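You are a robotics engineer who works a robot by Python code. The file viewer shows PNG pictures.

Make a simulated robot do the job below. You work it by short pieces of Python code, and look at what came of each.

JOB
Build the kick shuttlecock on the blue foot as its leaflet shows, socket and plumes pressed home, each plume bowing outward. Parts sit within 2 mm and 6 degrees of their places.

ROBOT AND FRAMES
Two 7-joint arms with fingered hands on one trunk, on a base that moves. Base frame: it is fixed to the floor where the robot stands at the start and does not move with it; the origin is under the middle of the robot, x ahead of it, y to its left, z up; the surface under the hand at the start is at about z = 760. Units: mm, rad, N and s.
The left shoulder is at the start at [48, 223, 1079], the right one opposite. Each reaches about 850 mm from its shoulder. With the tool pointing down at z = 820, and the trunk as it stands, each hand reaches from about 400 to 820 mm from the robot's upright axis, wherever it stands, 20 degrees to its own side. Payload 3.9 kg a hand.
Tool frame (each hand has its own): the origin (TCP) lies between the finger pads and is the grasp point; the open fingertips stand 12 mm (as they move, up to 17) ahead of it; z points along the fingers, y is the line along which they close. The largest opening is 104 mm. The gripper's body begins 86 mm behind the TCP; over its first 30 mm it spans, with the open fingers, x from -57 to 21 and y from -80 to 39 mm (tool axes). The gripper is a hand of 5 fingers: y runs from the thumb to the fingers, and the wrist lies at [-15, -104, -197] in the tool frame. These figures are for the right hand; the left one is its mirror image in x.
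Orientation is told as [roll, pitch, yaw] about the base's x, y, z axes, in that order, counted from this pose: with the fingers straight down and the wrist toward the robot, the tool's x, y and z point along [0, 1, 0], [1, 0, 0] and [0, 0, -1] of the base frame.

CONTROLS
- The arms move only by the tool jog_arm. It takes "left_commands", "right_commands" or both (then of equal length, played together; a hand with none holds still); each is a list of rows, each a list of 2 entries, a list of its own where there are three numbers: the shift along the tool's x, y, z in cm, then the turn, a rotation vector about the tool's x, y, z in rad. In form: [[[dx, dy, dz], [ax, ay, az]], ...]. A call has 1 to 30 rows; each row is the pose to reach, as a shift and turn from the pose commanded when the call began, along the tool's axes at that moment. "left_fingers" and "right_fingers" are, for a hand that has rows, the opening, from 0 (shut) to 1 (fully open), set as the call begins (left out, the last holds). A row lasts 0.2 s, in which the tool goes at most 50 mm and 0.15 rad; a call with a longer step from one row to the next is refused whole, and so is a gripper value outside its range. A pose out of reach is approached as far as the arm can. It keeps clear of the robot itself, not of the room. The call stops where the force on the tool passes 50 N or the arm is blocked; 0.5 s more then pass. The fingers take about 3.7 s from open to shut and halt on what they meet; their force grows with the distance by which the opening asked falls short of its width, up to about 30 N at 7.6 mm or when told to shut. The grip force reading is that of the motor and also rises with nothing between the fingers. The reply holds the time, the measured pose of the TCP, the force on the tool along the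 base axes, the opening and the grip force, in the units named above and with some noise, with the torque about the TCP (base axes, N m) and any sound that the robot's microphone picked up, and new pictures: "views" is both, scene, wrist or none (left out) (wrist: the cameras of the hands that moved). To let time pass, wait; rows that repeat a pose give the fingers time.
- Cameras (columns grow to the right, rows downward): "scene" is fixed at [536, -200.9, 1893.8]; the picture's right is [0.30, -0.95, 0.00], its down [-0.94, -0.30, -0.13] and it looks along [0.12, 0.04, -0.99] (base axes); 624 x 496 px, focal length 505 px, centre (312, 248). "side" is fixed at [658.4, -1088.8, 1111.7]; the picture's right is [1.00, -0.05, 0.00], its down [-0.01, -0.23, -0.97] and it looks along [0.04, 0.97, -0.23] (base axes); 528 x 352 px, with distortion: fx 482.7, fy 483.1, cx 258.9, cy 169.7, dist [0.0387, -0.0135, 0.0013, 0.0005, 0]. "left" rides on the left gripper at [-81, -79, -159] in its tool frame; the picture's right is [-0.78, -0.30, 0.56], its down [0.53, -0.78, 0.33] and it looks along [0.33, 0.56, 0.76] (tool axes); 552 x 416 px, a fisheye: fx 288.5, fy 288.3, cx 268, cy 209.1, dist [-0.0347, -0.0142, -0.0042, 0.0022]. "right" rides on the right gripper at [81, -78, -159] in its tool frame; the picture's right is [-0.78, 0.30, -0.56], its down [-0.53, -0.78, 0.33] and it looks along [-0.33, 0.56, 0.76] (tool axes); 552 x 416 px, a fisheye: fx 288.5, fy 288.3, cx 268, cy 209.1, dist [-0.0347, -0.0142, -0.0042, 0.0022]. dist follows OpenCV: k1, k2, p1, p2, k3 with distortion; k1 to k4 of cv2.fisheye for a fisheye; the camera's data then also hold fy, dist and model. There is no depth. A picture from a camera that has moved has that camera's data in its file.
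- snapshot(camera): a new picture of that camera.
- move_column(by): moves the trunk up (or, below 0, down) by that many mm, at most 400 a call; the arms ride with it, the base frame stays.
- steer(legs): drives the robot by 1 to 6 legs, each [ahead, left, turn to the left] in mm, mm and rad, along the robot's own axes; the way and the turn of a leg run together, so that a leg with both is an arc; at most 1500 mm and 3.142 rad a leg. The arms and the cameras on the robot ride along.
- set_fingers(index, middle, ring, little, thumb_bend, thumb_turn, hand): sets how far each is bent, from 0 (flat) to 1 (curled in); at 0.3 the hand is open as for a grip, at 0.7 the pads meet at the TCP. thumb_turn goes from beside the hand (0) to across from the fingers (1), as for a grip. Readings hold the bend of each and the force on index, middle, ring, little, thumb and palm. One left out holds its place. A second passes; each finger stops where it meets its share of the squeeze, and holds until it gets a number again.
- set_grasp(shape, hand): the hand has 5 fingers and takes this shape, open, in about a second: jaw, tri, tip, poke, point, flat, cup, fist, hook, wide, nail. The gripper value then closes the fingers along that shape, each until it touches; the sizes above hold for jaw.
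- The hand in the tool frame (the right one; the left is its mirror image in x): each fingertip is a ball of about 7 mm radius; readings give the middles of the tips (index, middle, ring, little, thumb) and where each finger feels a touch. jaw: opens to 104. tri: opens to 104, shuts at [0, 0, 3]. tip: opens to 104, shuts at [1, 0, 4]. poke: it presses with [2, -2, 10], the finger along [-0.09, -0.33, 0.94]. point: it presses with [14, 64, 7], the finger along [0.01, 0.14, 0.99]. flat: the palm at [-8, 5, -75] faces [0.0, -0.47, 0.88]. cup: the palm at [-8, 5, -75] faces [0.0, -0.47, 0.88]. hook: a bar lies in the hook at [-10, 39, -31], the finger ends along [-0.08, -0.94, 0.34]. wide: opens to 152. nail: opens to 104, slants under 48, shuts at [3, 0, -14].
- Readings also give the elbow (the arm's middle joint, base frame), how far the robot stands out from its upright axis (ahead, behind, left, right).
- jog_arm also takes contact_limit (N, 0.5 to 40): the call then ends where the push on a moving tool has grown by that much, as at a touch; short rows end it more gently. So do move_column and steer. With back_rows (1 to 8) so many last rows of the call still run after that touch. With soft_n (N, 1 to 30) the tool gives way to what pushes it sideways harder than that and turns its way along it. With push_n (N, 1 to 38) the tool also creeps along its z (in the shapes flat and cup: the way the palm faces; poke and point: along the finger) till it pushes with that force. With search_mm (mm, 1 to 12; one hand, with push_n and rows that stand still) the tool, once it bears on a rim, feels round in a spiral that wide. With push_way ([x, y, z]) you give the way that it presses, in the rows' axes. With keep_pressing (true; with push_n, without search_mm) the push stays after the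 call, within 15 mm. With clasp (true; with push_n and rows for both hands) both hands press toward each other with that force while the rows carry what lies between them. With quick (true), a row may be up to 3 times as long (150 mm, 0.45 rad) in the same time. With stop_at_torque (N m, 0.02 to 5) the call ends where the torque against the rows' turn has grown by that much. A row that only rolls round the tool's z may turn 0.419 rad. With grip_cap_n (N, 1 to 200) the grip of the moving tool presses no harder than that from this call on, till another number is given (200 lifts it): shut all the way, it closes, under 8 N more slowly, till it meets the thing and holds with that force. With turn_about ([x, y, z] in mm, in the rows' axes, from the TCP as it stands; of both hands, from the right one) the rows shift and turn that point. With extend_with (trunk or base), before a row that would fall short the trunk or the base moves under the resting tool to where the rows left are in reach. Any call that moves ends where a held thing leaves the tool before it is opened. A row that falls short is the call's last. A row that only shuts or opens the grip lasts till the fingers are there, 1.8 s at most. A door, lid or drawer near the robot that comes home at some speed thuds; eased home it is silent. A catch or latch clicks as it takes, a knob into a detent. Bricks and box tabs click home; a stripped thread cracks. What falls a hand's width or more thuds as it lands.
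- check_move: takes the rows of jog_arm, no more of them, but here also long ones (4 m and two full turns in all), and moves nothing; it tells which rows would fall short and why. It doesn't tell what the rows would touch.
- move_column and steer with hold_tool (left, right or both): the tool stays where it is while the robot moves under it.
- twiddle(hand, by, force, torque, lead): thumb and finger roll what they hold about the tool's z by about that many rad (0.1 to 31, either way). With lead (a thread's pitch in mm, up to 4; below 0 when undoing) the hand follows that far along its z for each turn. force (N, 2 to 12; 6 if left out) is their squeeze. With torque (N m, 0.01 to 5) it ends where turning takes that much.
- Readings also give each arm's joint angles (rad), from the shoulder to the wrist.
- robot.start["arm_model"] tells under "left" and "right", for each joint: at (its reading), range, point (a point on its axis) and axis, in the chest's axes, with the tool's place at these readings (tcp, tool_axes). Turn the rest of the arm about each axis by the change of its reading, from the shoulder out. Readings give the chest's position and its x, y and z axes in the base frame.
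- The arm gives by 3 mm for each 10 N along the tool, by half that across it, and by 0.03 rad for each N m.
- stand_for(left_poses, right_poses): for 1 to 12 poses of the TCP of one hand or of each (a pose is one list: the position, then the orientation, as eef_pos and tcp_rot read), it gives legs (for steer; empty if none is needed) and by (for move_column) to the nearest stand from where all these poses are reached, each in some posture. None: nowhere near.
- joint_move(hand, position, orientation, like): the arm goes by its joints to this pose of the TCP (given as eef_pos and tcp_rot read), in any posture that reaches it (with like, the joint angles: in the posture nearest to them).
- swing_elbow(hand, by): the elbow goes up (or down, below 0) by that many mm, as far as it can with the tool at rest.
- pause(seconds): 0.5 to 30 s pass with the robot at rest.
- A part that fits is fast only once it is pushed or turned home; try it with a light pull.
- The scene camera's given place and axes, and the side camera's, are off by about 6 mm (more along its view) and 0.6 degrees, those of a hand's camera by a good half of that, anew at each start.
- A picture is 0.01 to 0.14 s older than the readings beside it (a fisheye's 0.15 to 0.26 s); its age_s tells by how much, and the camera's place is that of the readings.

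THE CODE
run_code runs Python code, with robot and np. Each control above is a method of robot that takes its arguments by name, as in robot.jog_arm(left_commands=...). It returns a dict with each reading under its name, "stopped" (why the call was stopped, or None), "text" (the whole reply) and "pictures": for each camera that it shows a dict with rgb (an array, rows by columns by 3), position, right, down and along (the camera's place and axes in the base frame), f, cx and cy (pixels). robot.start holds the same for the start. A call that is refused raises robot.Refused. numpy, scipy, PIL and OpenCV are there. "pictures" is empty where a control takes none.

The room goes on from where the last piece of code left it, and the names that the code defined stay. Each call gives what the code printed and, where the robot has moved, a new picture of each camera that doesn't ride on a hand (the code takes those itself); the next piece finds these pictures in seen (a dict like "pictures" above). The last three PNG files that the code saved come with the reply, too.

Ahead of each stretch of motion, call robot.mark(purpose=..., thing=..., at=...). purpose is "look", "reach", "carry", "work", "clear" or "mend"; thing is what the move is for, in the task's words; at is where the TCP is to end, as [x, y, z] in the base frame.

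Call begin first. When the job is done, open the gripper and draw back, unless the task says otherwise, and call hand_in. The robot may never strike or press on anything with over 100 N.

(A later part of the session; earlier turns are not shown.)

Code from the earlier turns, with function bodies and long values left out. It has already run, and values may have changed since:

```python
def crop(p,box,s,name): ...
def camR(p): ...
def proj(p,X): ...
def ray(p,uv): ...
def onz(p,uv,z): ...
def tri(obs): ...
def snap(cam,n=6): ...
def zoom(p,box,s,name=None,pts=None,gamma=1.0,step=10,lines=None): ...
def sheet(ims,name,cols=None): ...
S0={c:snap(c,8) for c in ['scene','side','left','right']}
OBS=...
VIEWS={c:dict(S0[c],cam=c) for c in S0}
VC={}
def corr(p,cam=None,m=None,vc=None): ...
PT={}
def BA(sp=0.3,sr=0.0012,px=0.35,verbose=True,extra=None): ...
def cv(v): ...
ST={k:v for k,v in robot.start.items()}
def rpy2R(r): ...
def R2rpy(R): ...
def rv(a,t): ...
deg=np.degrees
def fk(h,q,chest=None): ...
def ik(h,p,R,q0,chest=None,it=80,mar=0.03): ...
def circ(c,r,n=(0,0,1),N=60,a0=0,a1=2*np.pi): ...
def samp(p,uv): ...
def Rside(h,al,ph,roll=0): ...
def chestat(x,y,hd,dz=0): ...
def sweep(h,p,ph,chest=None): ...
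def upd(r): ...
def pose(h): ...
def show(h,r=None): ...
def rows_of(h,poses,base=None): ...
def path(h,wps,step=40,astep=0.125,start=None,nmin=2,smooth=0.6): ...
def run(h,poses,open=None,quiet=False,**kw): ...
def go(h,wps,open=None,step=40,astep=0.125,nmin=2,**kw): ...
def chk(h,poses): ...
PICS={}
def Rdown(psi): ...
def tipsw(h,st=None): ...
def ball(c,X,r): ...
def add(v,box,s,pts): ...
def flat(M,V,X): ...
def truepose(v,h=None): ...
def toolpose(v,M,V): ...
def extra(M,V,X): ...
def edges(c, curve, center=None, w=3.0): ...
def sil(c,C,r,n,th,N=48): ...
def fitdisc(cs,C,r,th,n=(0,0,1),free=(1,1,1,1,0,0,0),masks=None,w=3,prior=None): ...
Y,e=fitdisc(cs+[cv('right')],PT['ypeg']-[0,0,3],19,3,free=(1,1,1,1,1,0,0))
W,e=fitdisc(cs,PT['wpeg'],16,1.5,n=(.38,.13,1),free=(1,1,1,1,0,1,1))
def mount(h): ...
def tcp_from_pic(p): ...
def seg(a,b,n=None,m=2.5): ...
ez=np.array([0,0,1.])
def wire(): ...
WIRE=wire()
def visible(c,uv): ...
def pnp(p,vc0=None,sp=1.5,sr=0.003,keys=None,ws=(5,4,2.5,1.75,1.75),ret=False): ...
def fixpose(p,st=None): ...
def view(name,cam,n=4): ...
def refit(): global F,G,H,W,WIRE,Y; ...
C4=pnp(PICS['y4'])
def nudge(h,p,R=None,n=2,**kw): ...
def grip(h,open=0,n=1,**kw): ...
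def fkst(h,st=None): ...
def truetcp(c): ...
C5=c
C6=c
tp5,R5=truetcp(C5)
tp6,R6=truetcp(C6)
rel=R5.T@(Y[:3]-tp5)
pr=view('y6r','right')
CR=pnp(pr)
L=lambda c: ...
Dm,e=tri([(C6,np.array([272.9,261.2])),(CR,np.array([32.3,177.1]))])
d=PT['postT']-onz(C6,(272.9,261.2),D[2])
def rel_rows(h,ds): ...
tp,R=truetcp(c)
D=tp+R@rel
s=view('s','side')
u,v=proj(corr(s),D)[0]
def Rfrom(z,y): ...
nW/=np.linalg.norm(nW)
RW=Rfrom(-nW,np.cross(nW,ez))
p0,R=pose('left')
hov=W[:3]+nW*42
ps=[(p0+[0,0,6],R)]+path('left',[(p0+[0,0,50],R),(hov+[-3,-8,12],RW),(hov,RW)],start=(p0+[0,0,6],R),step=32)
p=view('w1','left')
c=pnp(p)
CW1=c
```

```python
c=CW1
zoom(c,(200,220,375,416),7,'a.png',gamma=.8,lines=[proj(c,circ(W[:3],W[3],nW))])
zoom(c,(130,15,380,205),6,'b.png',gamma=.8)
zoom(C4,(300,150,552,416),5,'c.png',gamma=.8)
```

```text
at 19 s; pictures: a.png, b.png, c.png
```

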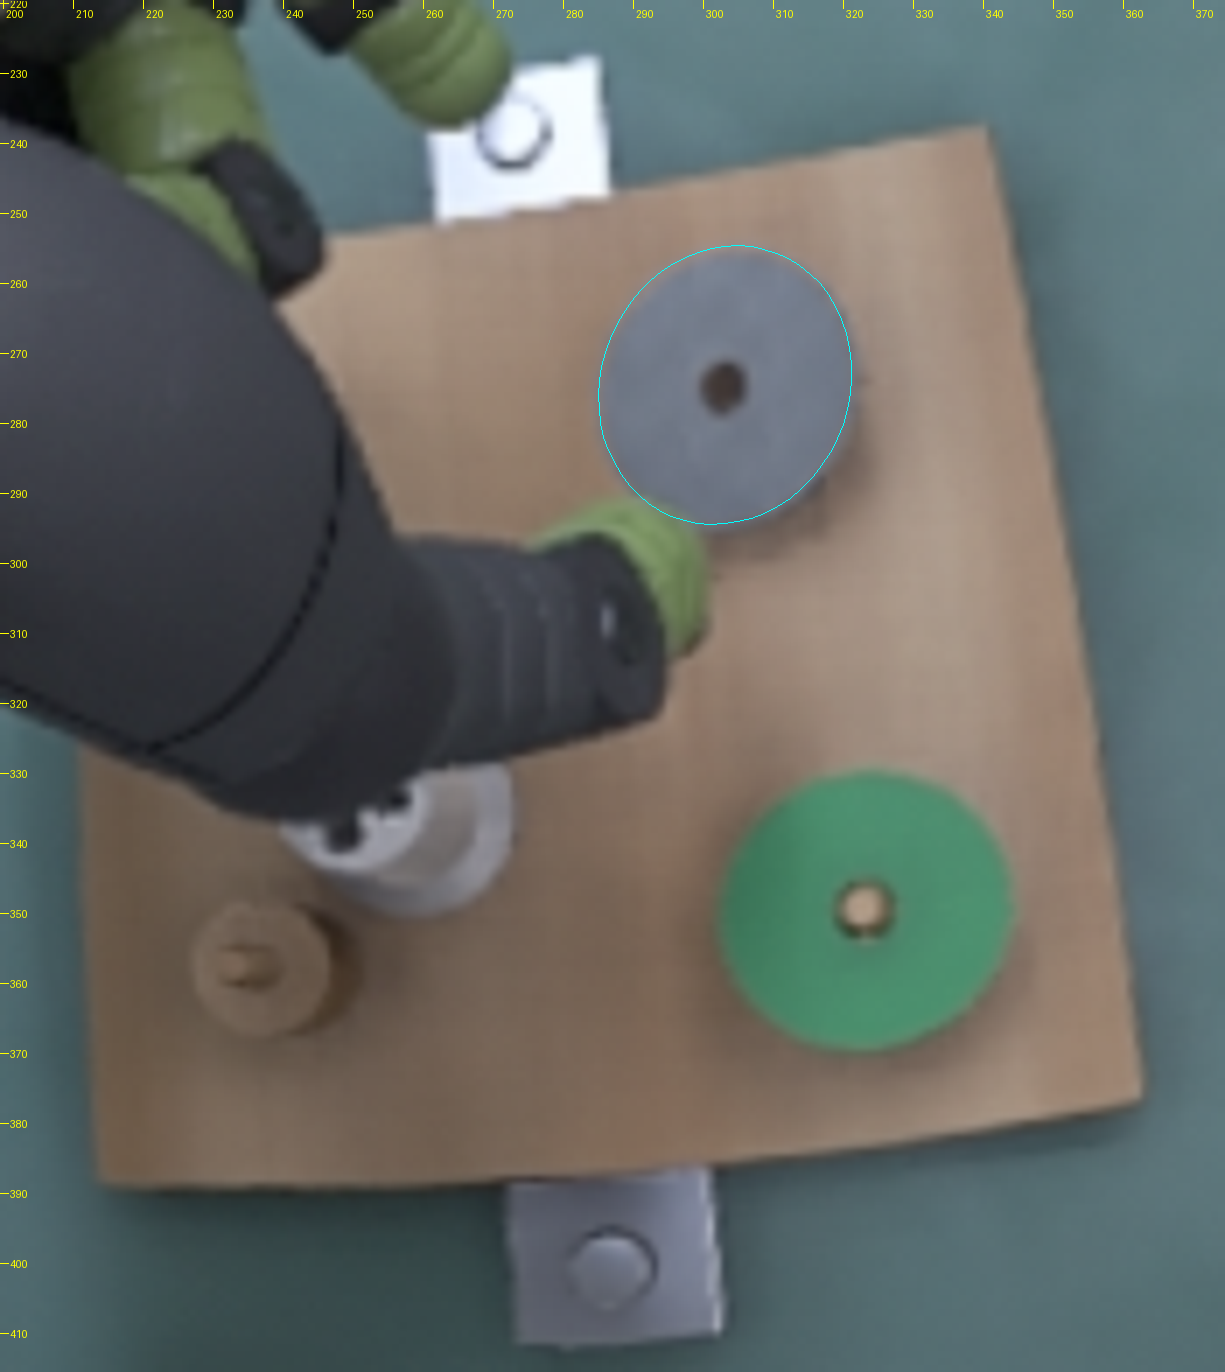

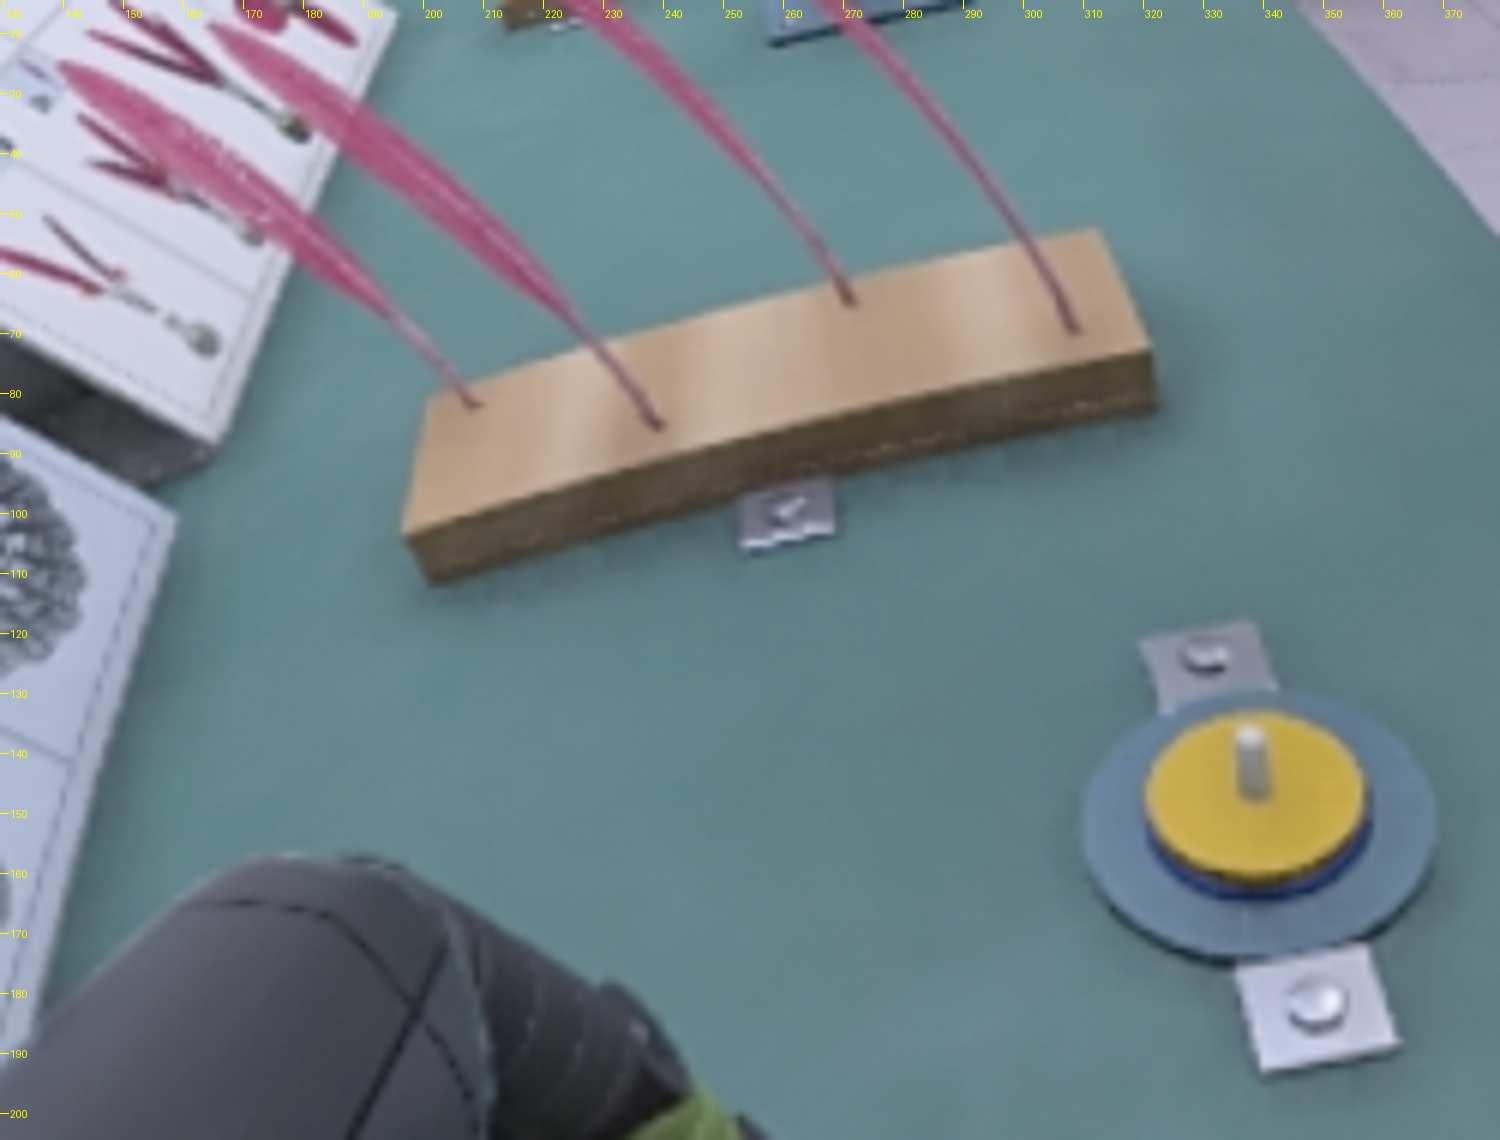

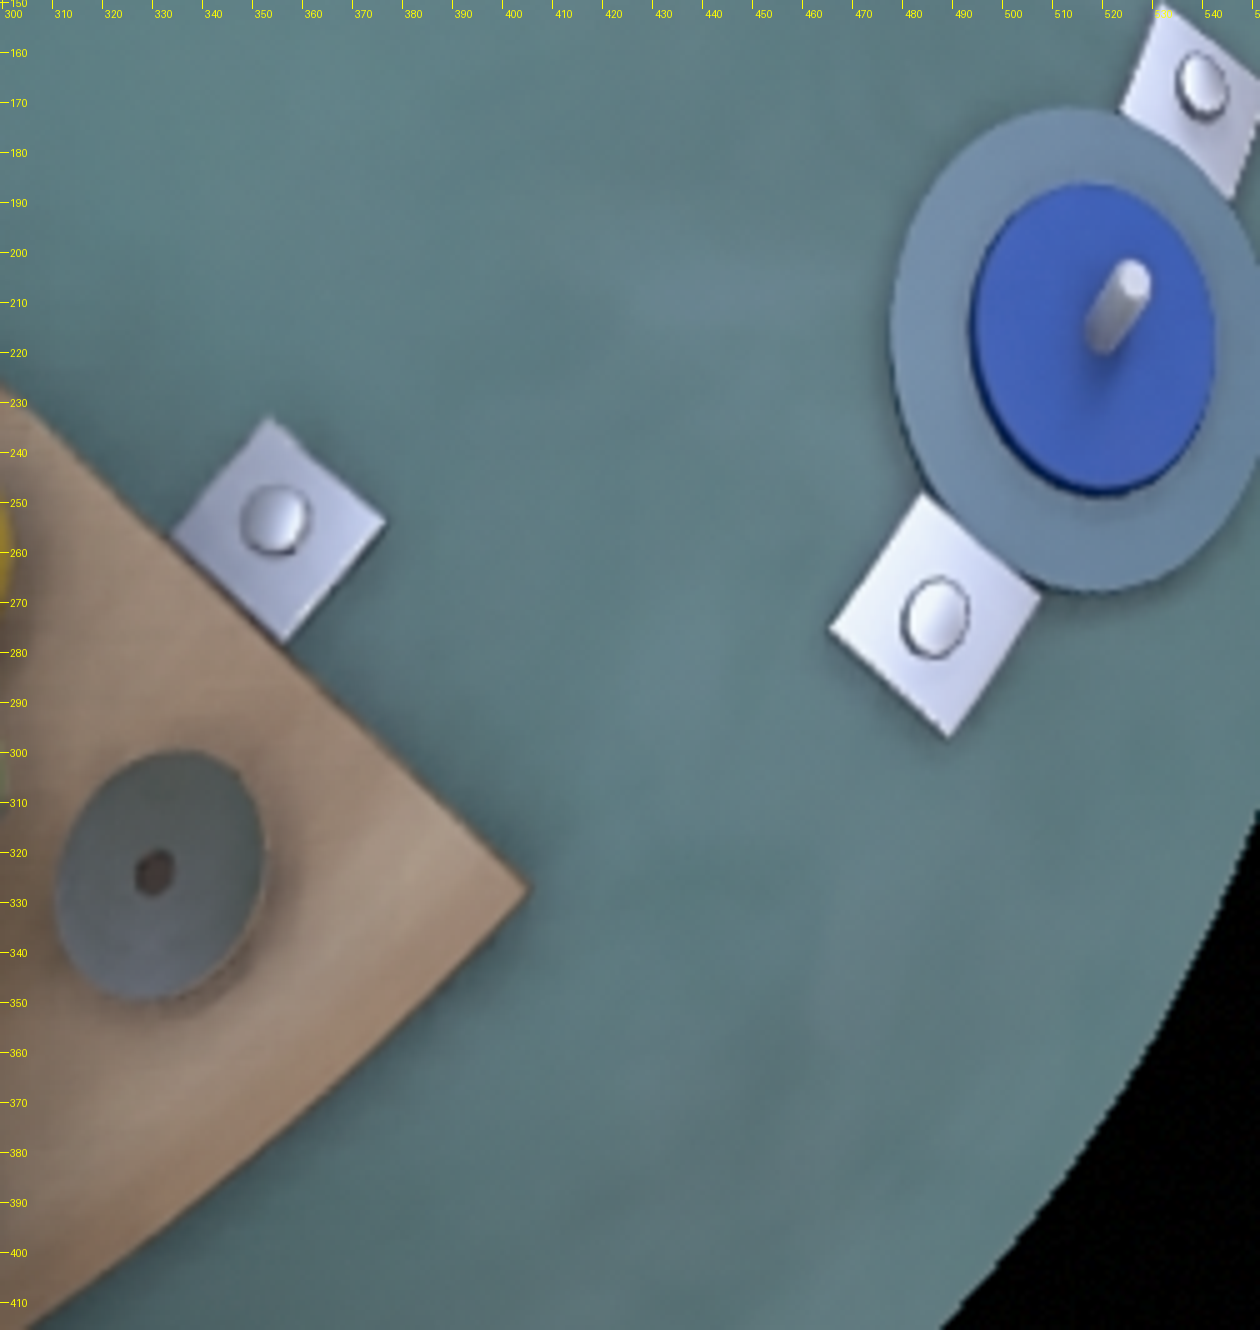

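```python
add('w1',(200,220),7,{'bNR':(988,123),'bNL':(1144,1100),'bFL':(96,1186),'gpeg':(863,907),'wpeg':(723,386),'tBb':(598,56)})
add('w1',(130,15),6,{'rFR':(428,398),'rFL':(401,534),'rNR':(1100,228),'rNL':(1153,348),'P1':(1075,329),'P2':(851,301),'P3':(657,425),'P4':(475,404),'L1BR':(179,514),'L2BL':(217,447),'tRa':(1139,639),'tRb':(1255,621),'tLa':(1260,1073),'tLb':(1402,1043),'postT':(1250,736),'T4':(58,63),'T3':(208,24)})
add('y4',(300,150),5,{'bNR':(531,888),'tBa':(269,413),'tBb':(387,520),'tLa':(827,628),'tLb':(948,739),'postT':(1133,279),'postB':(1102,335),'wpeg':(154,872),'scL':(937,618),'scR':(1204,85)})
add('y4',(220,200),8,{'bFR':(545,137)})
add('y6',(260,0),7,{'rFL':(70,515),'rFR':(309,261),'rNR':(1302,541),'rNL':(1047,921),'P1':(995,772),'P3':(390,536),'P4':(313,320),'L2BL':(208,150)})
for k in('tRa','tRb','bNL'): OBS[k]['y6']=tuple(proj(C6,PT[k])[0])
BA(sp=0.9,sr=0.0012,extra=extra,verbose=True)
print({k:v.round(3) for k,v in VC.items()})
refit(); del WIRE['yellow']
cs=[cv(v) for v in('y1','y4','w1','left')]
W,e=fitdisc(cs,PT['wpeg'],16,2,n=(.38,.13,1),free=(1,1,1,1,1,1,1)); print('washer',W,e)
Y2,e=fitdisc([cv('w1')],[560.3,29.6,771],19,0,free=(1,1,1,0,0,0,0),prior=lambda z:(z[:2]-PT['postT'][:2])*10); print(Y2)
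```

```text
scene [-0.471  2.831  7.036] [-0.435 -0.328 -0.27 ] +- [2.406 2.323 2.058] [0.122 0.123 0.105]
side [ 2.318 -1.376  0.264] [-0.153 -0.072 -0.042] +- [2.282 1.814 2.293] [0.08  0.106 0.103]
left [-0.61  -0.445  2.569] [-0.14   0.299 -0.092] +- [0.683 0.738 0.811] [0.087 0.087 0.09 ]
right [-1.904  1.474  0.229] [0.049 0.049 0.035] +- [1.27  1.279 1.295] [0.14  0.106 0.113]
bFR [680.2 153.3 766.1] [0.8 0.8 0.9] 0.48
bNR [562.2 130.6 765.9] [0.7 0.7 0.9] 0.32
bNL [540.4 248.5 766.1] [0.8 0.8 0.9] 0.35
bFL [657.9 270.9 766.1] [0.9 0.8 1. ] 0.31
postT [561.   29.1 784.9] [0.7 0.7 1. ] 1.43
postB [560.9  29.1 765.3] [0.7 0.7 1. ] 0.5
scR [568.8 -13.5 763.8] [0.8 0.8 1.1] 0.34
scL [552.9  70.5 761.9] [0.7 0.7 1.2] 0.36
sockT [624.1 218.6 793.2] [0.9 0.9 1.2] 0.15
ypeg [648.5 174.4 785.2] [0.8 0.8 1.2] 0.31
gpeg [571.6 227.2 786.2] [0.8 0.8 1.1] 0.42
wpeg [592.3 167.  773.6] [0.7 0.7 1.1] 0.7
rNL [ 575.6 -103.7  777.9] [0.8 0.8 0.9] 0.4
rNR [ 587.2 -166.4  777.8] [0.9 0.9 0.9] 0.49
rFR [ 764.4 -133.4  777.8] [0.9 0.9 0.9] 0.33
P1 [ 593.  -114.4  778.1] [0.8 0.8 0.9] 0.45
P2 [ 649.  -140.6  778. ] [0.9 0.9 0.9] 0.57
P3 [691.6 -95.9 777.9] [0.8 0.8 0.9] 0.64
P4 [ 747.7 -122.4  778. ] [0.9 0.9 1. ] 0.49
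T1 [ 646.7 -103.1  915.5] [0.9 1.1 1.2] 0.08
T2 [ 702.7 -129.5  916.2] [0.9 1.  1.1] 0.34
T3 [745.7 -84.7 915.8] [0.9 0.9 1. ] 0.47
T4 [ 801.6 -111.   915.8] [0.9 1.  1. ] 0.53
L1BR [ 851.7 -125.2  763.6] [1. 1. 1.] 0.45
L1TL [ 922.9  316.6 1024.3] [1.2 1.1 1.1] 0.15
L1TR [1000.6  -97.8 1024.4] [1.2 1.3 1.1] 0.39
L1BL [774.6 288.5 763.5] [1.  1.1 1.1] 0.38
L2TL [1000.4 -131.  1024.3] [1.2 1.2 1.1] 0.11
L2TR [1079.2 -545.  1024.3] [1.9 1.7 1.2] 0.14
L2BL [ 852.1 -159.   763.4] [1. 1. 1.] 0.34
tabNL [392.  280.5 759.3] [1.  1.  1.1] 0.41
tBa [636.8 122.1 761.4] [0.8 0.7 1. ] 0.56
tBb [613.6 118.3 761.4] [0.7 0.7 1. ] 0.5
tLa [562.8  82.5 761.3] [0.7 0.7 1. ] 0.48
tLb [539.8  78.3 761.5] [0.7 0.7 0.9] 0.44
tRa [581.9 -20.7 761.5] [0.8 0.7 0.9] 0.41
tRb [559.3 -25.  761.4] [0.8 0.7 0.9] 0.35
rFL [752.7 -70.5 777.9] [0.9 0.9 0.9] 0.22
y1i [684.7 170.3 830. ] [0.8 0.8 0.9] 0.34
y1t [617.5 181.  832.1] [0.8 0.8 1. ] 0.57
{'left': array([-0.301,  0.149, -0.33 , -0.   ,  0.   , -0.   ]), 'right': array([-0.277,  0.11 , -0.272, -0.   , -0.   , -0.   ]), 'y1': array([ 0.717,  0.26 , -0.753, -0.   , -0.   , -0.001]), 'w1': array([-0.015, -0.376,  1.677,  0.   ,  0.   , -0.   ]), 'y4': array([ 0.149,  0.1  , -0.903,  0.   ,  0.   , -0.   ]), 'y6': array([-0.268, -0.245,  0.937, -0.   , -0.   ,  0.001])}
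yellow [648.438 174.358 783.499  18.988   0.5     0.      0.   ] 0.1990933330322105
green [571.327 226.948 782.776  14.885   4.271   0.      0.   ] 0.38113630696445816
washer [592.165 167.043 774.313  16.276   1.5     0.348   0.156] 0.28022231904288775
holder [561.008  28.911 763.282  31.932   0.      0.      0.   ] 0.37649239032322956
washer [591.964 167.077 772.96   16.445  -0.517   0.298   0.116] 0.30088692920862503
[561.19   29.109 769.354  19.      0.      0.      0.   ]
at 19 s; pictures: none, as the robot has not moved
```

```python
print({v:(proj(cv(v),PT['postT'])[0]-uv).round(2) for v,uv in OBS['postT'].items()})
print({v:(proj(cv(v),PT['wpeg'])[0]-uv).round(2) for v,uv in OBS['wpeg'].items()})
cs=[cv(v) for v in('y1','y4','w1','left','scene')]
for th in(0,1.5,3):
    W,e=fitdisc(cs,PT['wpeg'],16,th,n=(.38,.13,1),free=(1,1,1,1,0,1,1)); print('washer',W,e,deg(np.arctan(np.hypot(W[5],W[6]))))
W,e=fitdisc(cs,PT['wpeg'],16,2,n=(.38,.13,1),free=(1,1,1,0,0,1,1)); print('washer',W,e)
nW=np.array([W[5],W[6],1]); nW/=np.linalg.norm(nW)
ims=[]
for v in('y1','y4','w1','left','side','right'):
    c=cv(v); u,v_=proj(c,W[:3])[0]; k=int(26*c['f']/np.linalg.norm(c['position']-W[:3]))+1
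    ims.append(zoom(c,(u-k,v_-k,u+k,v_+k),260/k,gamma=.7,pts=np.r_[proj(c,circ(W[:3],16,nW,N=25)),proj(c,circ(W[:3],3.2,nW,N=9))]))
sheet(ims,'a.png',3)
```

```text
{'left': array([-0.07,  0.17]), 'scene': array([-0.04, -0.03]), 'side': array([0.11, 0.23]), 'right': array([-0.17,  0.54]), 'y1': array([-0.38,  0.24]), 'w1': array([ 0.39, -1.37]), 'y4': array([0.34, 0.02])}
{'left': array([0.25, 0.66]), 'scene': array([-0.01,  0.07]), 'y1': array([-0.19,  0.07]), 'w1': array([-0.08, -0.16]), 'y4': array([-0.01, -0.12])}
washer [592.025 167.121 773.169  16.41    0.      0.311   0.124] 0.29022236783045574 18.493988469432004
washer [592.232 167.237 773.805  16.257   1.5     0.343   0.147] 0.329736180765514 20.45011402925269
washer [592.455 167.359 774.521  16.085   3.      0.377   0.174] 0.3550493181259942 22.537666827598326
washer [592.185 167.223 774.276  16.      2.      0.328   0.143] 0.37548989076119055
at 19 s; pictures: a.png
```

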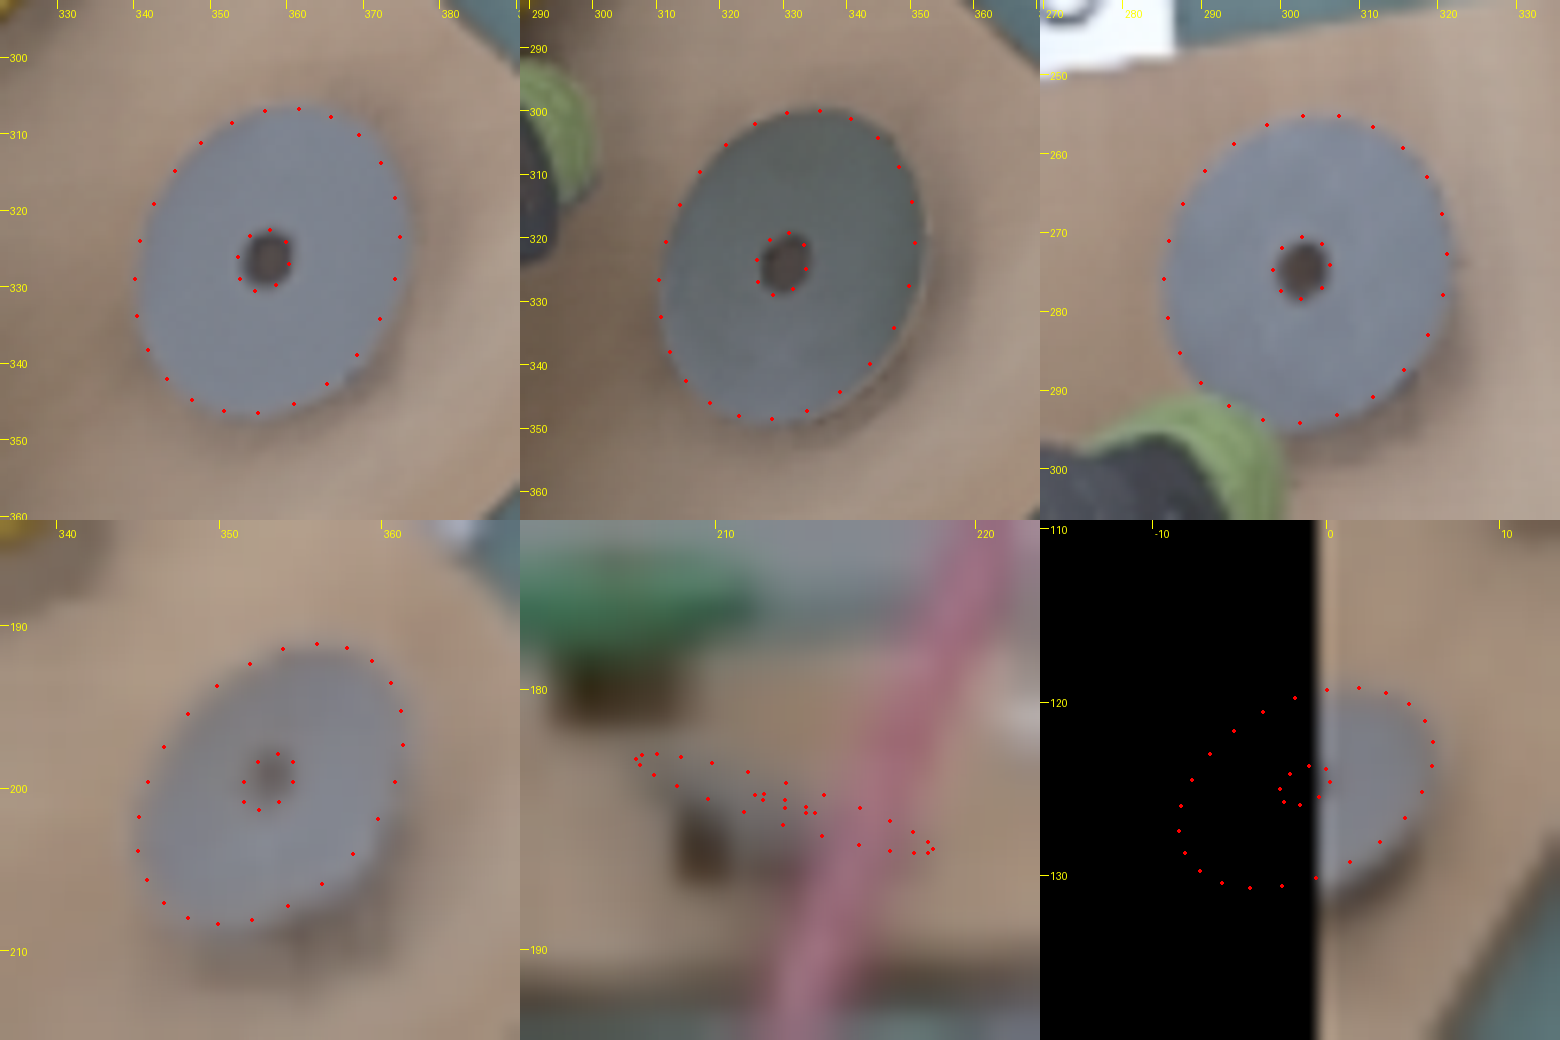

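```python
WIRE['washer']=circ(W[:3]-nW*.8,16.3,nW,N=30)
OBS['postT'].pop('w1')
def locate(name,h,vc0=None,**kw):
    p=view(name,h); c=pnp(p,vc0,**kw); CAM[name]=c; TRUE[h]=truetcp(c); print(name,'read',ST[h+'_eef_pos'],'fk',fkst(h)[0].round(1),'true',TRUE[h][0].round(2)); return c
CAM={}; TRUE={}
CW1=pnp(PICS['w1'],VC['w1']); TRUE['left']=truetcp(CW1); print(TRUE['left'][0])
def toread(h,poses):
    # poses in the true frame -> the frame of the present reading
    tp,tR=TRUE[h]; p0,Rr=pose(h); D=Rr@tR.T
    return [(p0+D@(np.array(p,float)-tp),D@R) for p,R in poses]
RW=Rfrom(-nW,np.cross(nW,ez)); tgt=W[:3]-[0,0,.15]+nW*2.6; print(tgt)
ps=path('left',[(tgt+nW*7,RW)],start=TRUE['left'],step=14)
ps+= [(tgt+nW*k,RW) for k in(4,1.5,0.3,0.3)]
r=run('left',toread('left',ps),open=40)
c=locate('w2','left'); T=np.array(ST['left_fingertips'])@TRUE['left'][1].T+TRUE['left'][0]
print('washer top in tool',TRUE['left'][1].T@(W[:3]-TRUE['left'][0]))
zoom(c,(230,210,330,320),8,'a.png',lines=[proj(c,circ(W[:3],16,nW)),ball(c,T[0],6.5),ball(c,T[4],7)],gamma=.8)
```

```text
pnp [-0.289 -0.606  2.177] [ 0.071 -0.01   0.016] n 399 inl 0.96 med 0.18
[606.66  172.624 818.108]
[592.989 167.572 776.573]
stopped: None | t 21.3 {'left_touch': [[4.1, 27.9, 10.9], None, None, None, [6.0, -30.3, 11.5]], "left joints allow a turn about the tool's z of": [0.349, -2.793]}
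left pos [595.6, 170.0, 781.8] rot [-19.4   0.2 -67. ] F [2.2, 0.6, 12.0] T [0.29, 0.06, -0.11] w 40.2 gf 0.0 ff [0.7, 0.1, 0.1, 0.1, 11.8, 0.0]
  idx [-0.7, 26.6, 4.1] thumb [0.3, -27.6, 2.7] q [1.267, 0.442, -0.911, 0.815, 1.676, -1.461, -0.85] elbow [326.3, 349.7, 961.3]
pnp [-0.053  0.667 -1.116] [-0.176  0.123  0.143] n 368 inl 0.95 med 0.18
w2 read [595.6, 170.0, 781.8] fk [592.9 169.  782.2] true [595.32 170.26 780.76]
washer top in tool [-1.675  1.561  7.476]
at 21 s; pictures: scene, side, a.png
```

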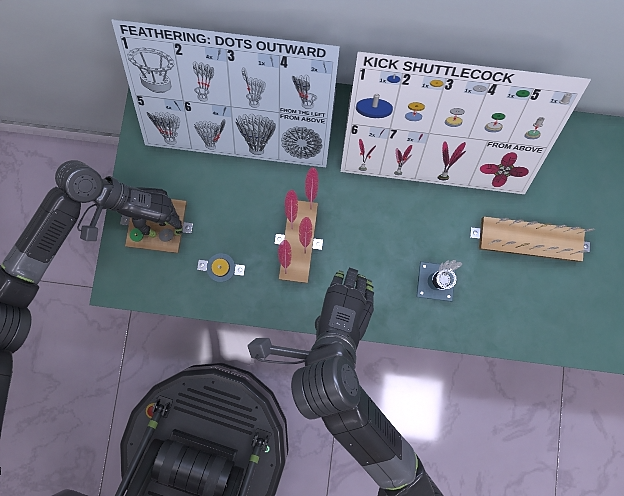

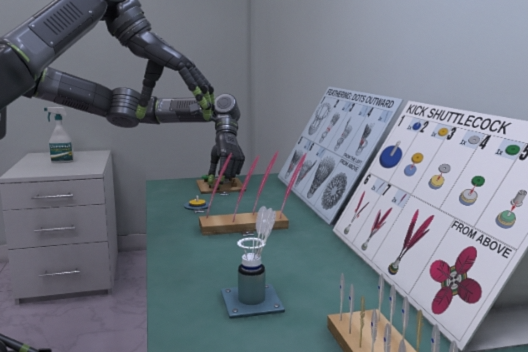

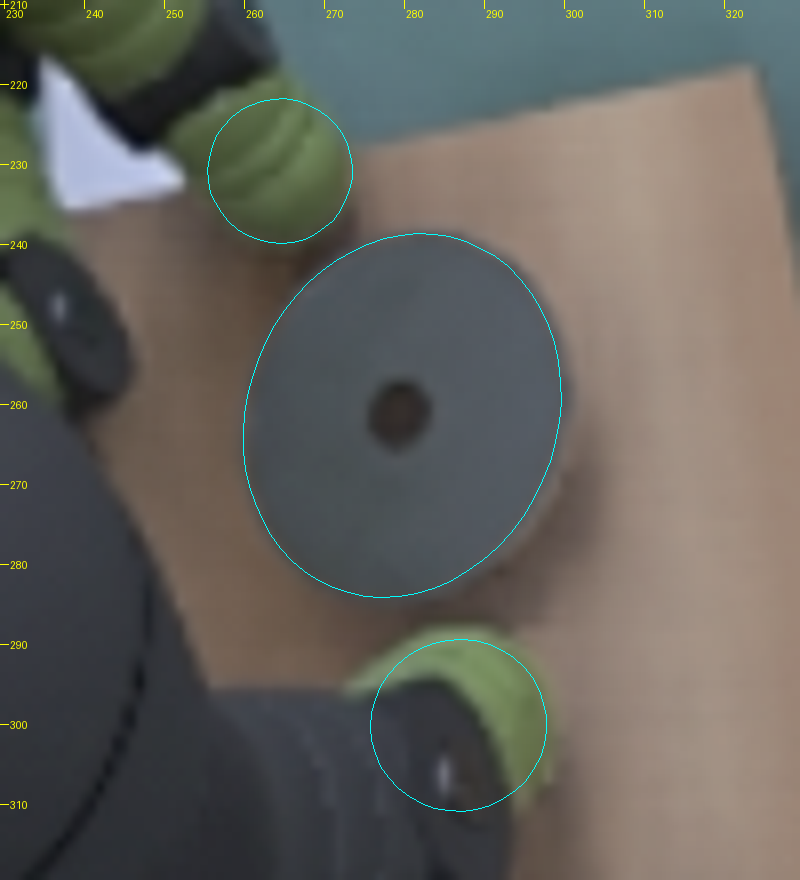

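```python
tp,tR=TRUE['left']; TC=np.array([ST['left_touch'][0],ST['left_touch'][4]])@tR.T+tp; print(TC)
ims=[]
for cam in['side','right','scene']:
    p=view('w2'+cam,cam,8); c=corr(p) if cam!='right' else pnp(p); u,v=proj(c,tp)[0]
    ims.append(zoom(p,(u-22,v-22,u+22,v+22),15,gamma=.7,pts=np.r_[proj(c,TC),proj(c,T[[0,4]]),proj(c,[PT['bNR'],PT['bFR']])]))
c=CAM['w2']; ims.append(zoom(c,(230,210,330,320),6,gamma=.7,pts=np.r_[proj(c,TC),proj(c,T[[0,4]])]))
sheet(ims,'a.png',2)
sheet([zoom(S0['side'],(125,75,225,130),14,gamma=.7,lines=[ball(cv('side'),t,7) for t in tipsw('right',robot.start)[[0,1,4]]])],'b.png')
```

```text
[[606.494 144.702 769.09 ]
 [585.061 198.836 767.948]]
pnp [-1.251  0.008 -0.956] [-0.063  0.119 -0.052] n 337 inl 0.87 med 0.12
at 21 s; pictures: a.png, b.png
```

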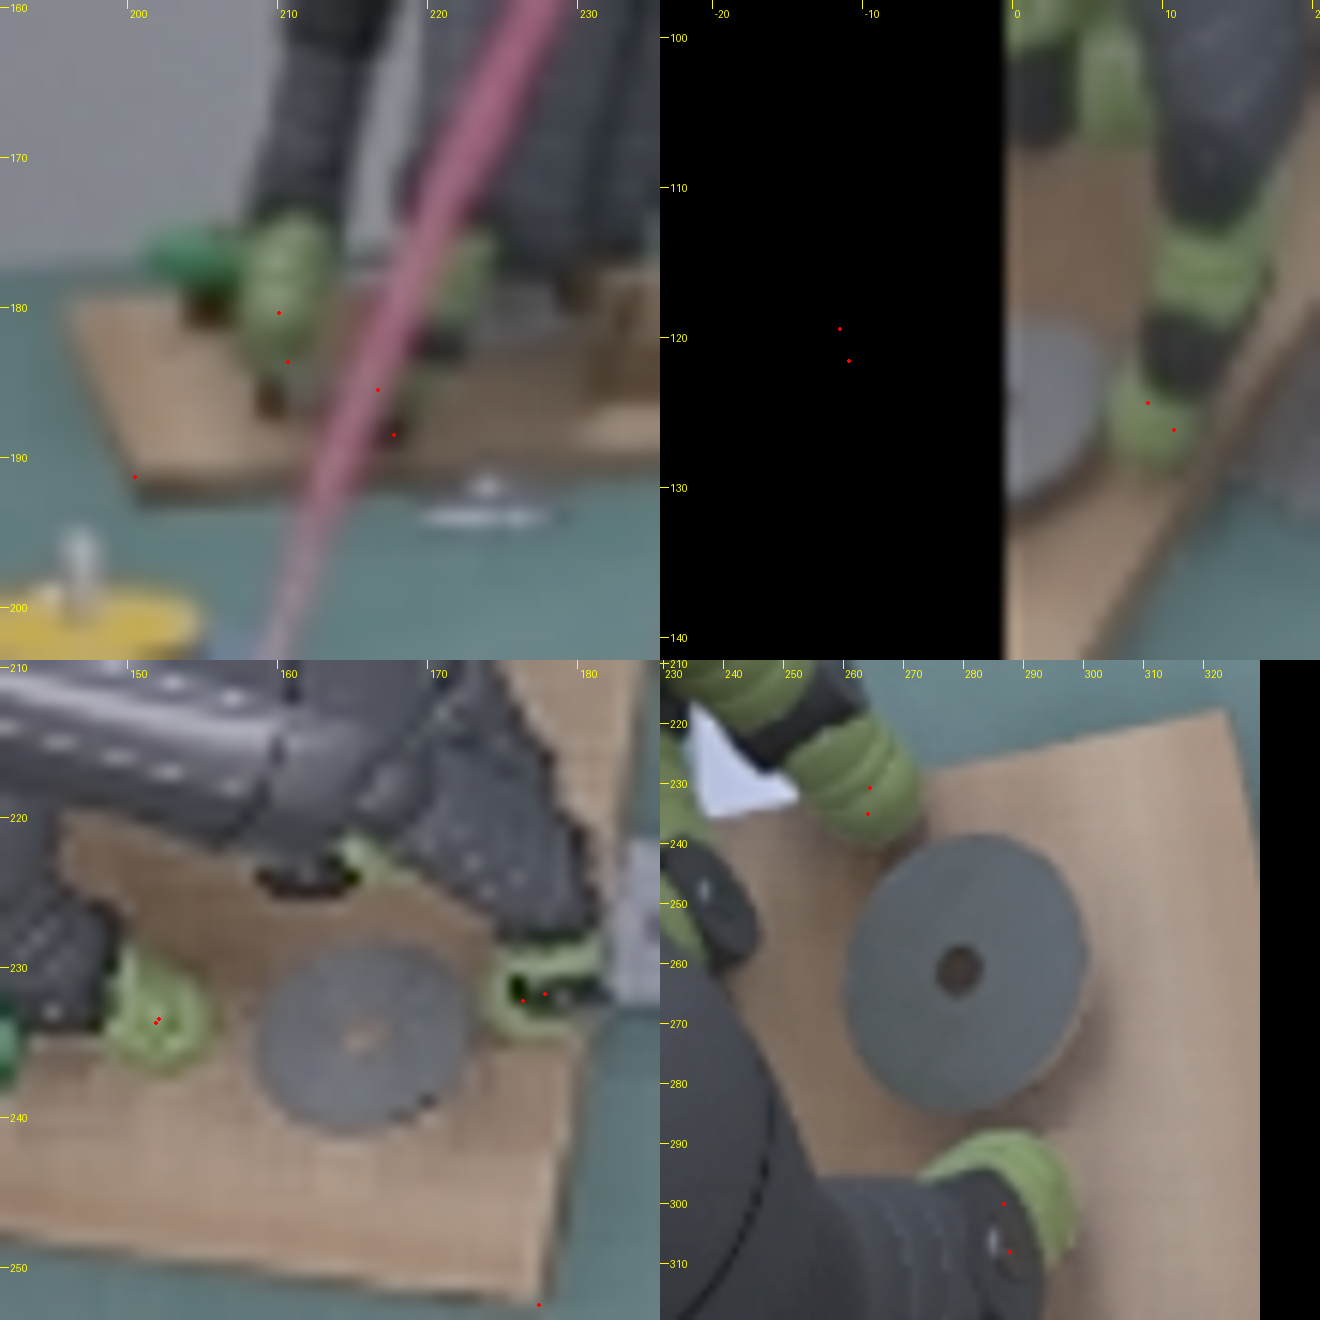

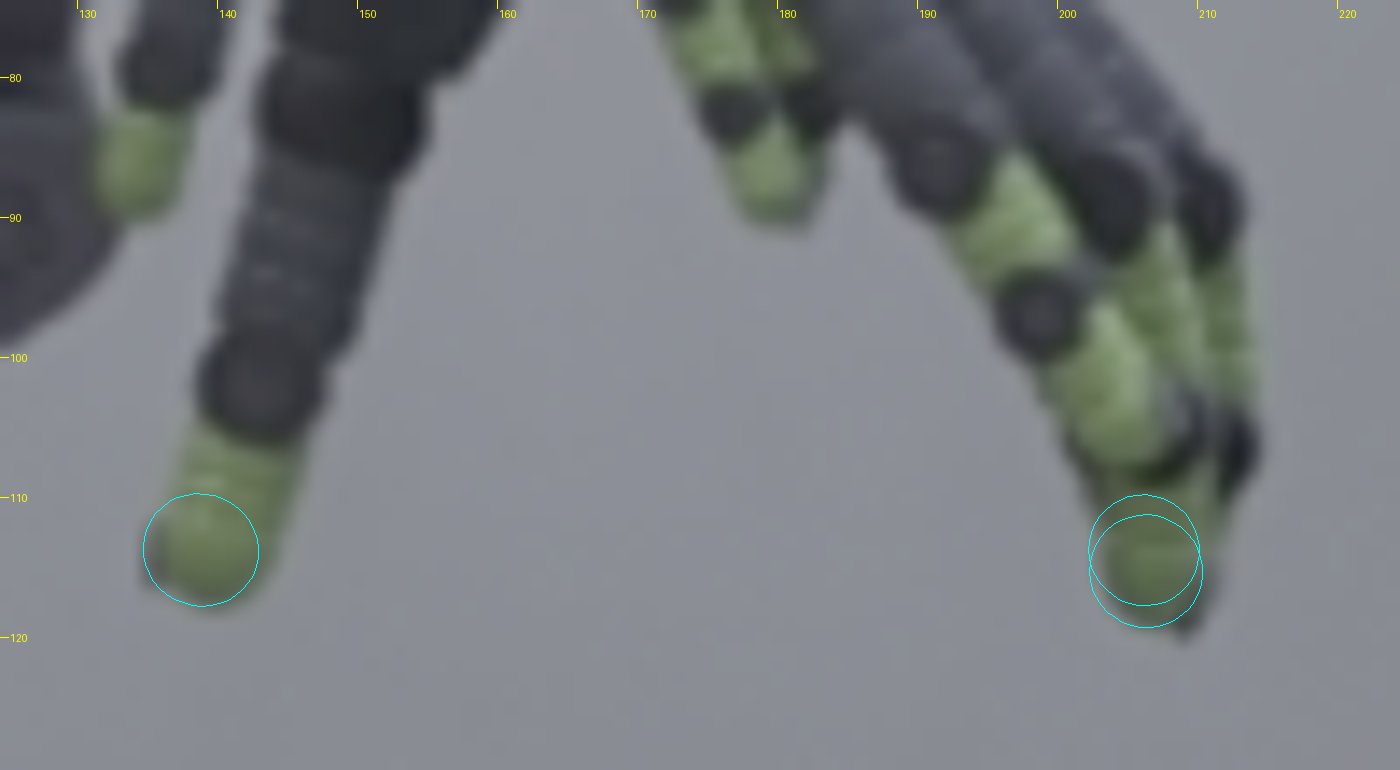

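```python
def addpnp(v,c,keys=None):
    VIEWS[v]=PICS[v]; VC[v]=c['vc']
    for k in keys or ['bFR','bNR','bNL','bFL','tLa','tLb','tRa','tRb','tBa','tBb','rNL','rNR','rFL','rFR','L1BR']:
        uv=proj(c,PT[k])
        if visible(c,uv)[0]: OBS[k][v]=tuple(uv[0])
addpnp('w2',CAM['w2'])
OBS['w2i']={'right':(9.6,126.4),'w2':(264.3,231.3),'scene':(177.2,232.3)}
OBS['w2t']={'scene':(152,233.6),'w2':(287.3,299.5),'side':(210.1,180.8)}
TIPOBS=[('y1i','y1',0),('w2i','w2',0),('w2t','w2',4)]
def extra2(M,V,X):
    r=list(extra(M,V,X)); tp,tR=toolpose('w2',M,V); zb=np.mean([X[k][2] for k in('bFR','bNR','bNL','bFL')])
    for i,dz in((0,0),(4,-.3)): r.append(((tp+tR@np.array(VIEWS['w2']['st']['left_touch'][i]))[2]-zb-dz)/0.5)
    return np.array(r)
old={k:v.copy() for k,v in PT.items()}
BA(sp=0.9,sr=0.0012,extra=extra2,verbose=False)
print({k:v[:3].round(2) for k,v in VC.items()})
for k in('postT','postB','wpeg','gpeg','sockT','bNR','tabNL','P1'): print(k,PT[k],PT[k]-old[k])
W0=W.copy(); refit(); del WIRE['yellow']; W=W0; W[:3]+=PT['wpeg']-old['wpeg']; WIRE['washer']=circ(W[:3]-nW*.8,16.3,nW,N=30)
tp,tR=truetcp(cv('w2')); print('washer top in tool',tR.T@(W[:3]-tp),[tR.T@(PT[k]-tp) for k in('w2i','w2t')])
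r=run('left',rel_rows('left',[[-0.8,0.3,3.6],[-1.7,0.5,4.0],[-1.7,0.5,4.0]]))
c=locate('w3','left'); print('washer top in tool',TRUE['left'][1].T@(W[:3]-TRUE['left'][0]))
```

```text
scene [-0.598  3.458  5.571] [-0.396 -0.304 -0.246] +- [2.385 2.304 1.967] [0.121 0.122 0.104]
side [ 1.638 -3.003  0.021] [-0.128 -0.04  -0.09 ] +- [2.243 1.694 2.243] [0.078 0.104 0.101]
left [-1.002 -1.411  0.948] [-0.078  0.244 -0.097] +- [0.568 0.586 0.566] [0.082 0.081 0.087]
right [-1.     1.241 -1.095] [0.068 0.085 0.084] +- [1.214 1.254 1.21 ] [0.139 0.104 0.111]
{'left': array([-0.42,  0.23, -0.44]), 'right': array([-0.26,  0.05, -0.1 ]), 'y1': array([ 0.74,  0.41, -0.52]), 'w1': array([ 0.09, -0.83,  1.38]), 'y4': array([ 0.21,  0.28, -0.57]), 'y6': array([-0.15,  0.05,  1.02]), 'w2': array([-0.13, -0.2 , -0.99])}
postT [561.028  28.689 787.637] [ 0.008 -0.417  2.695]
postB [560.979  28.682 767.632] [ 0.032 -0.419  2.367]
wpeg [592.47  166.464 775.648] [ 0.175 -0.526  2.091]
gpeg [571.837 226.599 788.36 ] [ 0.195 -0.607  2.2  ]
sockT [624.254 217.968 795.485] [ 0.127 -0.658  2.326]
bNR [562.356 130.078 768.23 ] [ 0.165 -0.522  2.354]
tabNL [392.319 280.24  760.657] [ 0.34  -0.274  1.339]
P1 [ 592.979 -114.711  780.267] [ 0.018 -0.315  2.188]
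yellow [648.533 173.733 785.846  18.973   0.5     0.      0.   ] 0.2046811338795164
green [571.509 226.308 785.036  14.87    4.288   0.      0.   ] 0.3823032853151829
washer [592.305 166.44  776.62   16.257   1.5     0.347   0.156] 0.28000824937507746
holder [561.151  28.487 765.534  31.898   0.      0.      0.   ] 0.3787269412054235
washer top in tool [-2.349  1.602  5.554] [array([-0.282, 27.841,  4.361]), array([ -0.361, -26.92 ,   1.734])]
stopped: None | t 22.4 {'left_touch': [[4.8, 27.7, 10.5], None, None, None, [4.8, -30.7, 12.2]], "left joints allow a turn about the tool's z of": [0.349, -2.793]}
left pos [590.6, 168.5, 781.1] rot [-19.7   0.1 -66.8] F [1.3, 0.4, 2.5] T [0.01, 0.0, -0.03] w 41.3 gf 0.0 ff [1.5, 0.1, 0.0, 0.0, 1.5, 0.1]
  idx [-0.6, 27.4, 4.0] thumb [-2.3, -29.9, 3.2] q [1.253, 0.457, -0.906, 0.852, 1.677, -1.459, -0.831] elbow [322.7, 354.2, 960.7]
pnp [1.388 0.893 0.136] [ 0.14   0.087 -0.109] n 363 inl 0.95 med 0.18
w3 read [590.6, 168.5, 781.1] fk [588.1 169.1 780.7] true [591.6  169.73 781.01]
washer top in tool [1.101 3.106 4.524]
at 22 s; pictures: scene, side
```

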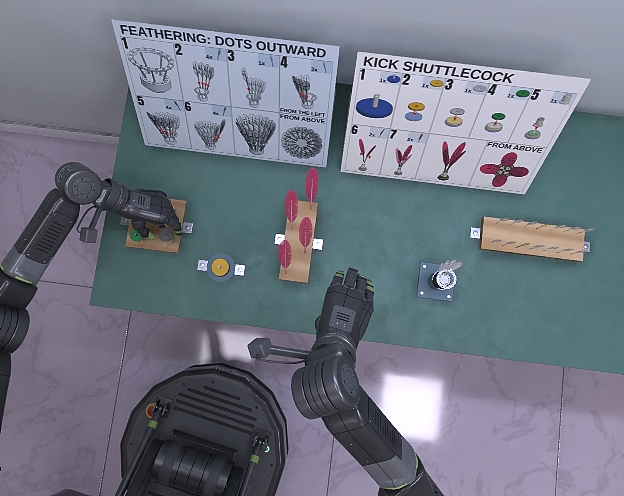

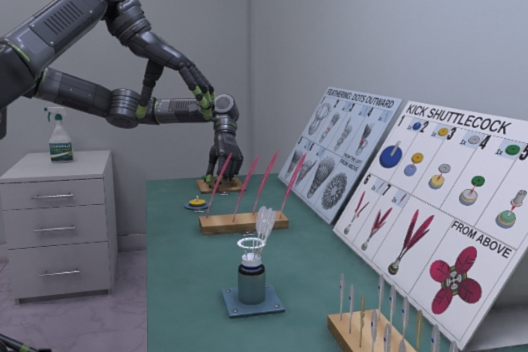

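```python
r=upd(robot.jog_arm(left_commands=[[[0,0.27,0],[0,0,0]]],left_fingers=38/104)); show('left',r)
r=grip('left',0,grip_cap_n=8)
c=locate('w4','left'); print('washer top in tool',TRUE['left'][1].T@(W[:3]-TRUE['left'][0]))
zoom(c,(230,210,330,320),8,'a.png',lines=[proj(c,circ(W[:3],16,nW))],gamma=.8)
```

```text
stopped: None | t 23.1 {'left_touch': [[4.7, 26.3, 11.1], None, None, None, [5.3, -29.9, 11.3]], "left joints allow a turn about the tool's z of": [0.349, -2.793]}
left pos [590.0, 167.2, 781.1] rot [-19.7   0.1 -66.8] F [-0.7, 1.4, 4.5] T [0.09, 0.05, -0.03] w 39.0 gf 0.0 ff [0.9, 0.0, 0.1, 0.0, 3.5, 0.0]
  idx [0.0, 25.6, 4.3] thumb [-1.3, -27.5, 2.7] q [1.257, 0.45, -0.906, 0.843, 1.676, -1.459, -0.833] elbow [326.9, 351.5, 959.7]
stopped: None | t 24.7 {'left_mean force': [-0.45, 1.07, 3.68], 'left_touch': [[2.9, 11.9, 6.5], None, None, None, [2.3, -12.9, 9.4]], 'right_mean force': [-0.06, 0.0, -0.03], "left joints allow a turn about the tool's z of": [0.349, -2.793]}
left pos [592.2, 167.3, 778.4] rot [-19.7   0.1 -66.8] F [0.4, 0.5, 2.3] T [0.0, 0.02, 0.0] w 19.9 gf 4.7 ff [0.8, 0.1, 0.0, 0.0, 1.4, 0.0]
  idx [-1.2, 10.3, 2.8] thumb [-0.9, -13.6, 0.9] q [1.255, 0.45, -0.908, 0.843, 1.676, -1.457, -0.833] elbow [326.1, 348.8, 958.1]
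pnp [0.635 0.31  1.208] [ 0.055  0.16  -0.041] n 360 inl 0.94 med 0.17
w4 read [592.2, 167.3, 778.4] fk [589.  167.1 779.8] true [592.3  167.74 779.41]
washer top in tool [0.698 1.001 2.978]
at 25 s; pictures: scene, side, a.png
```

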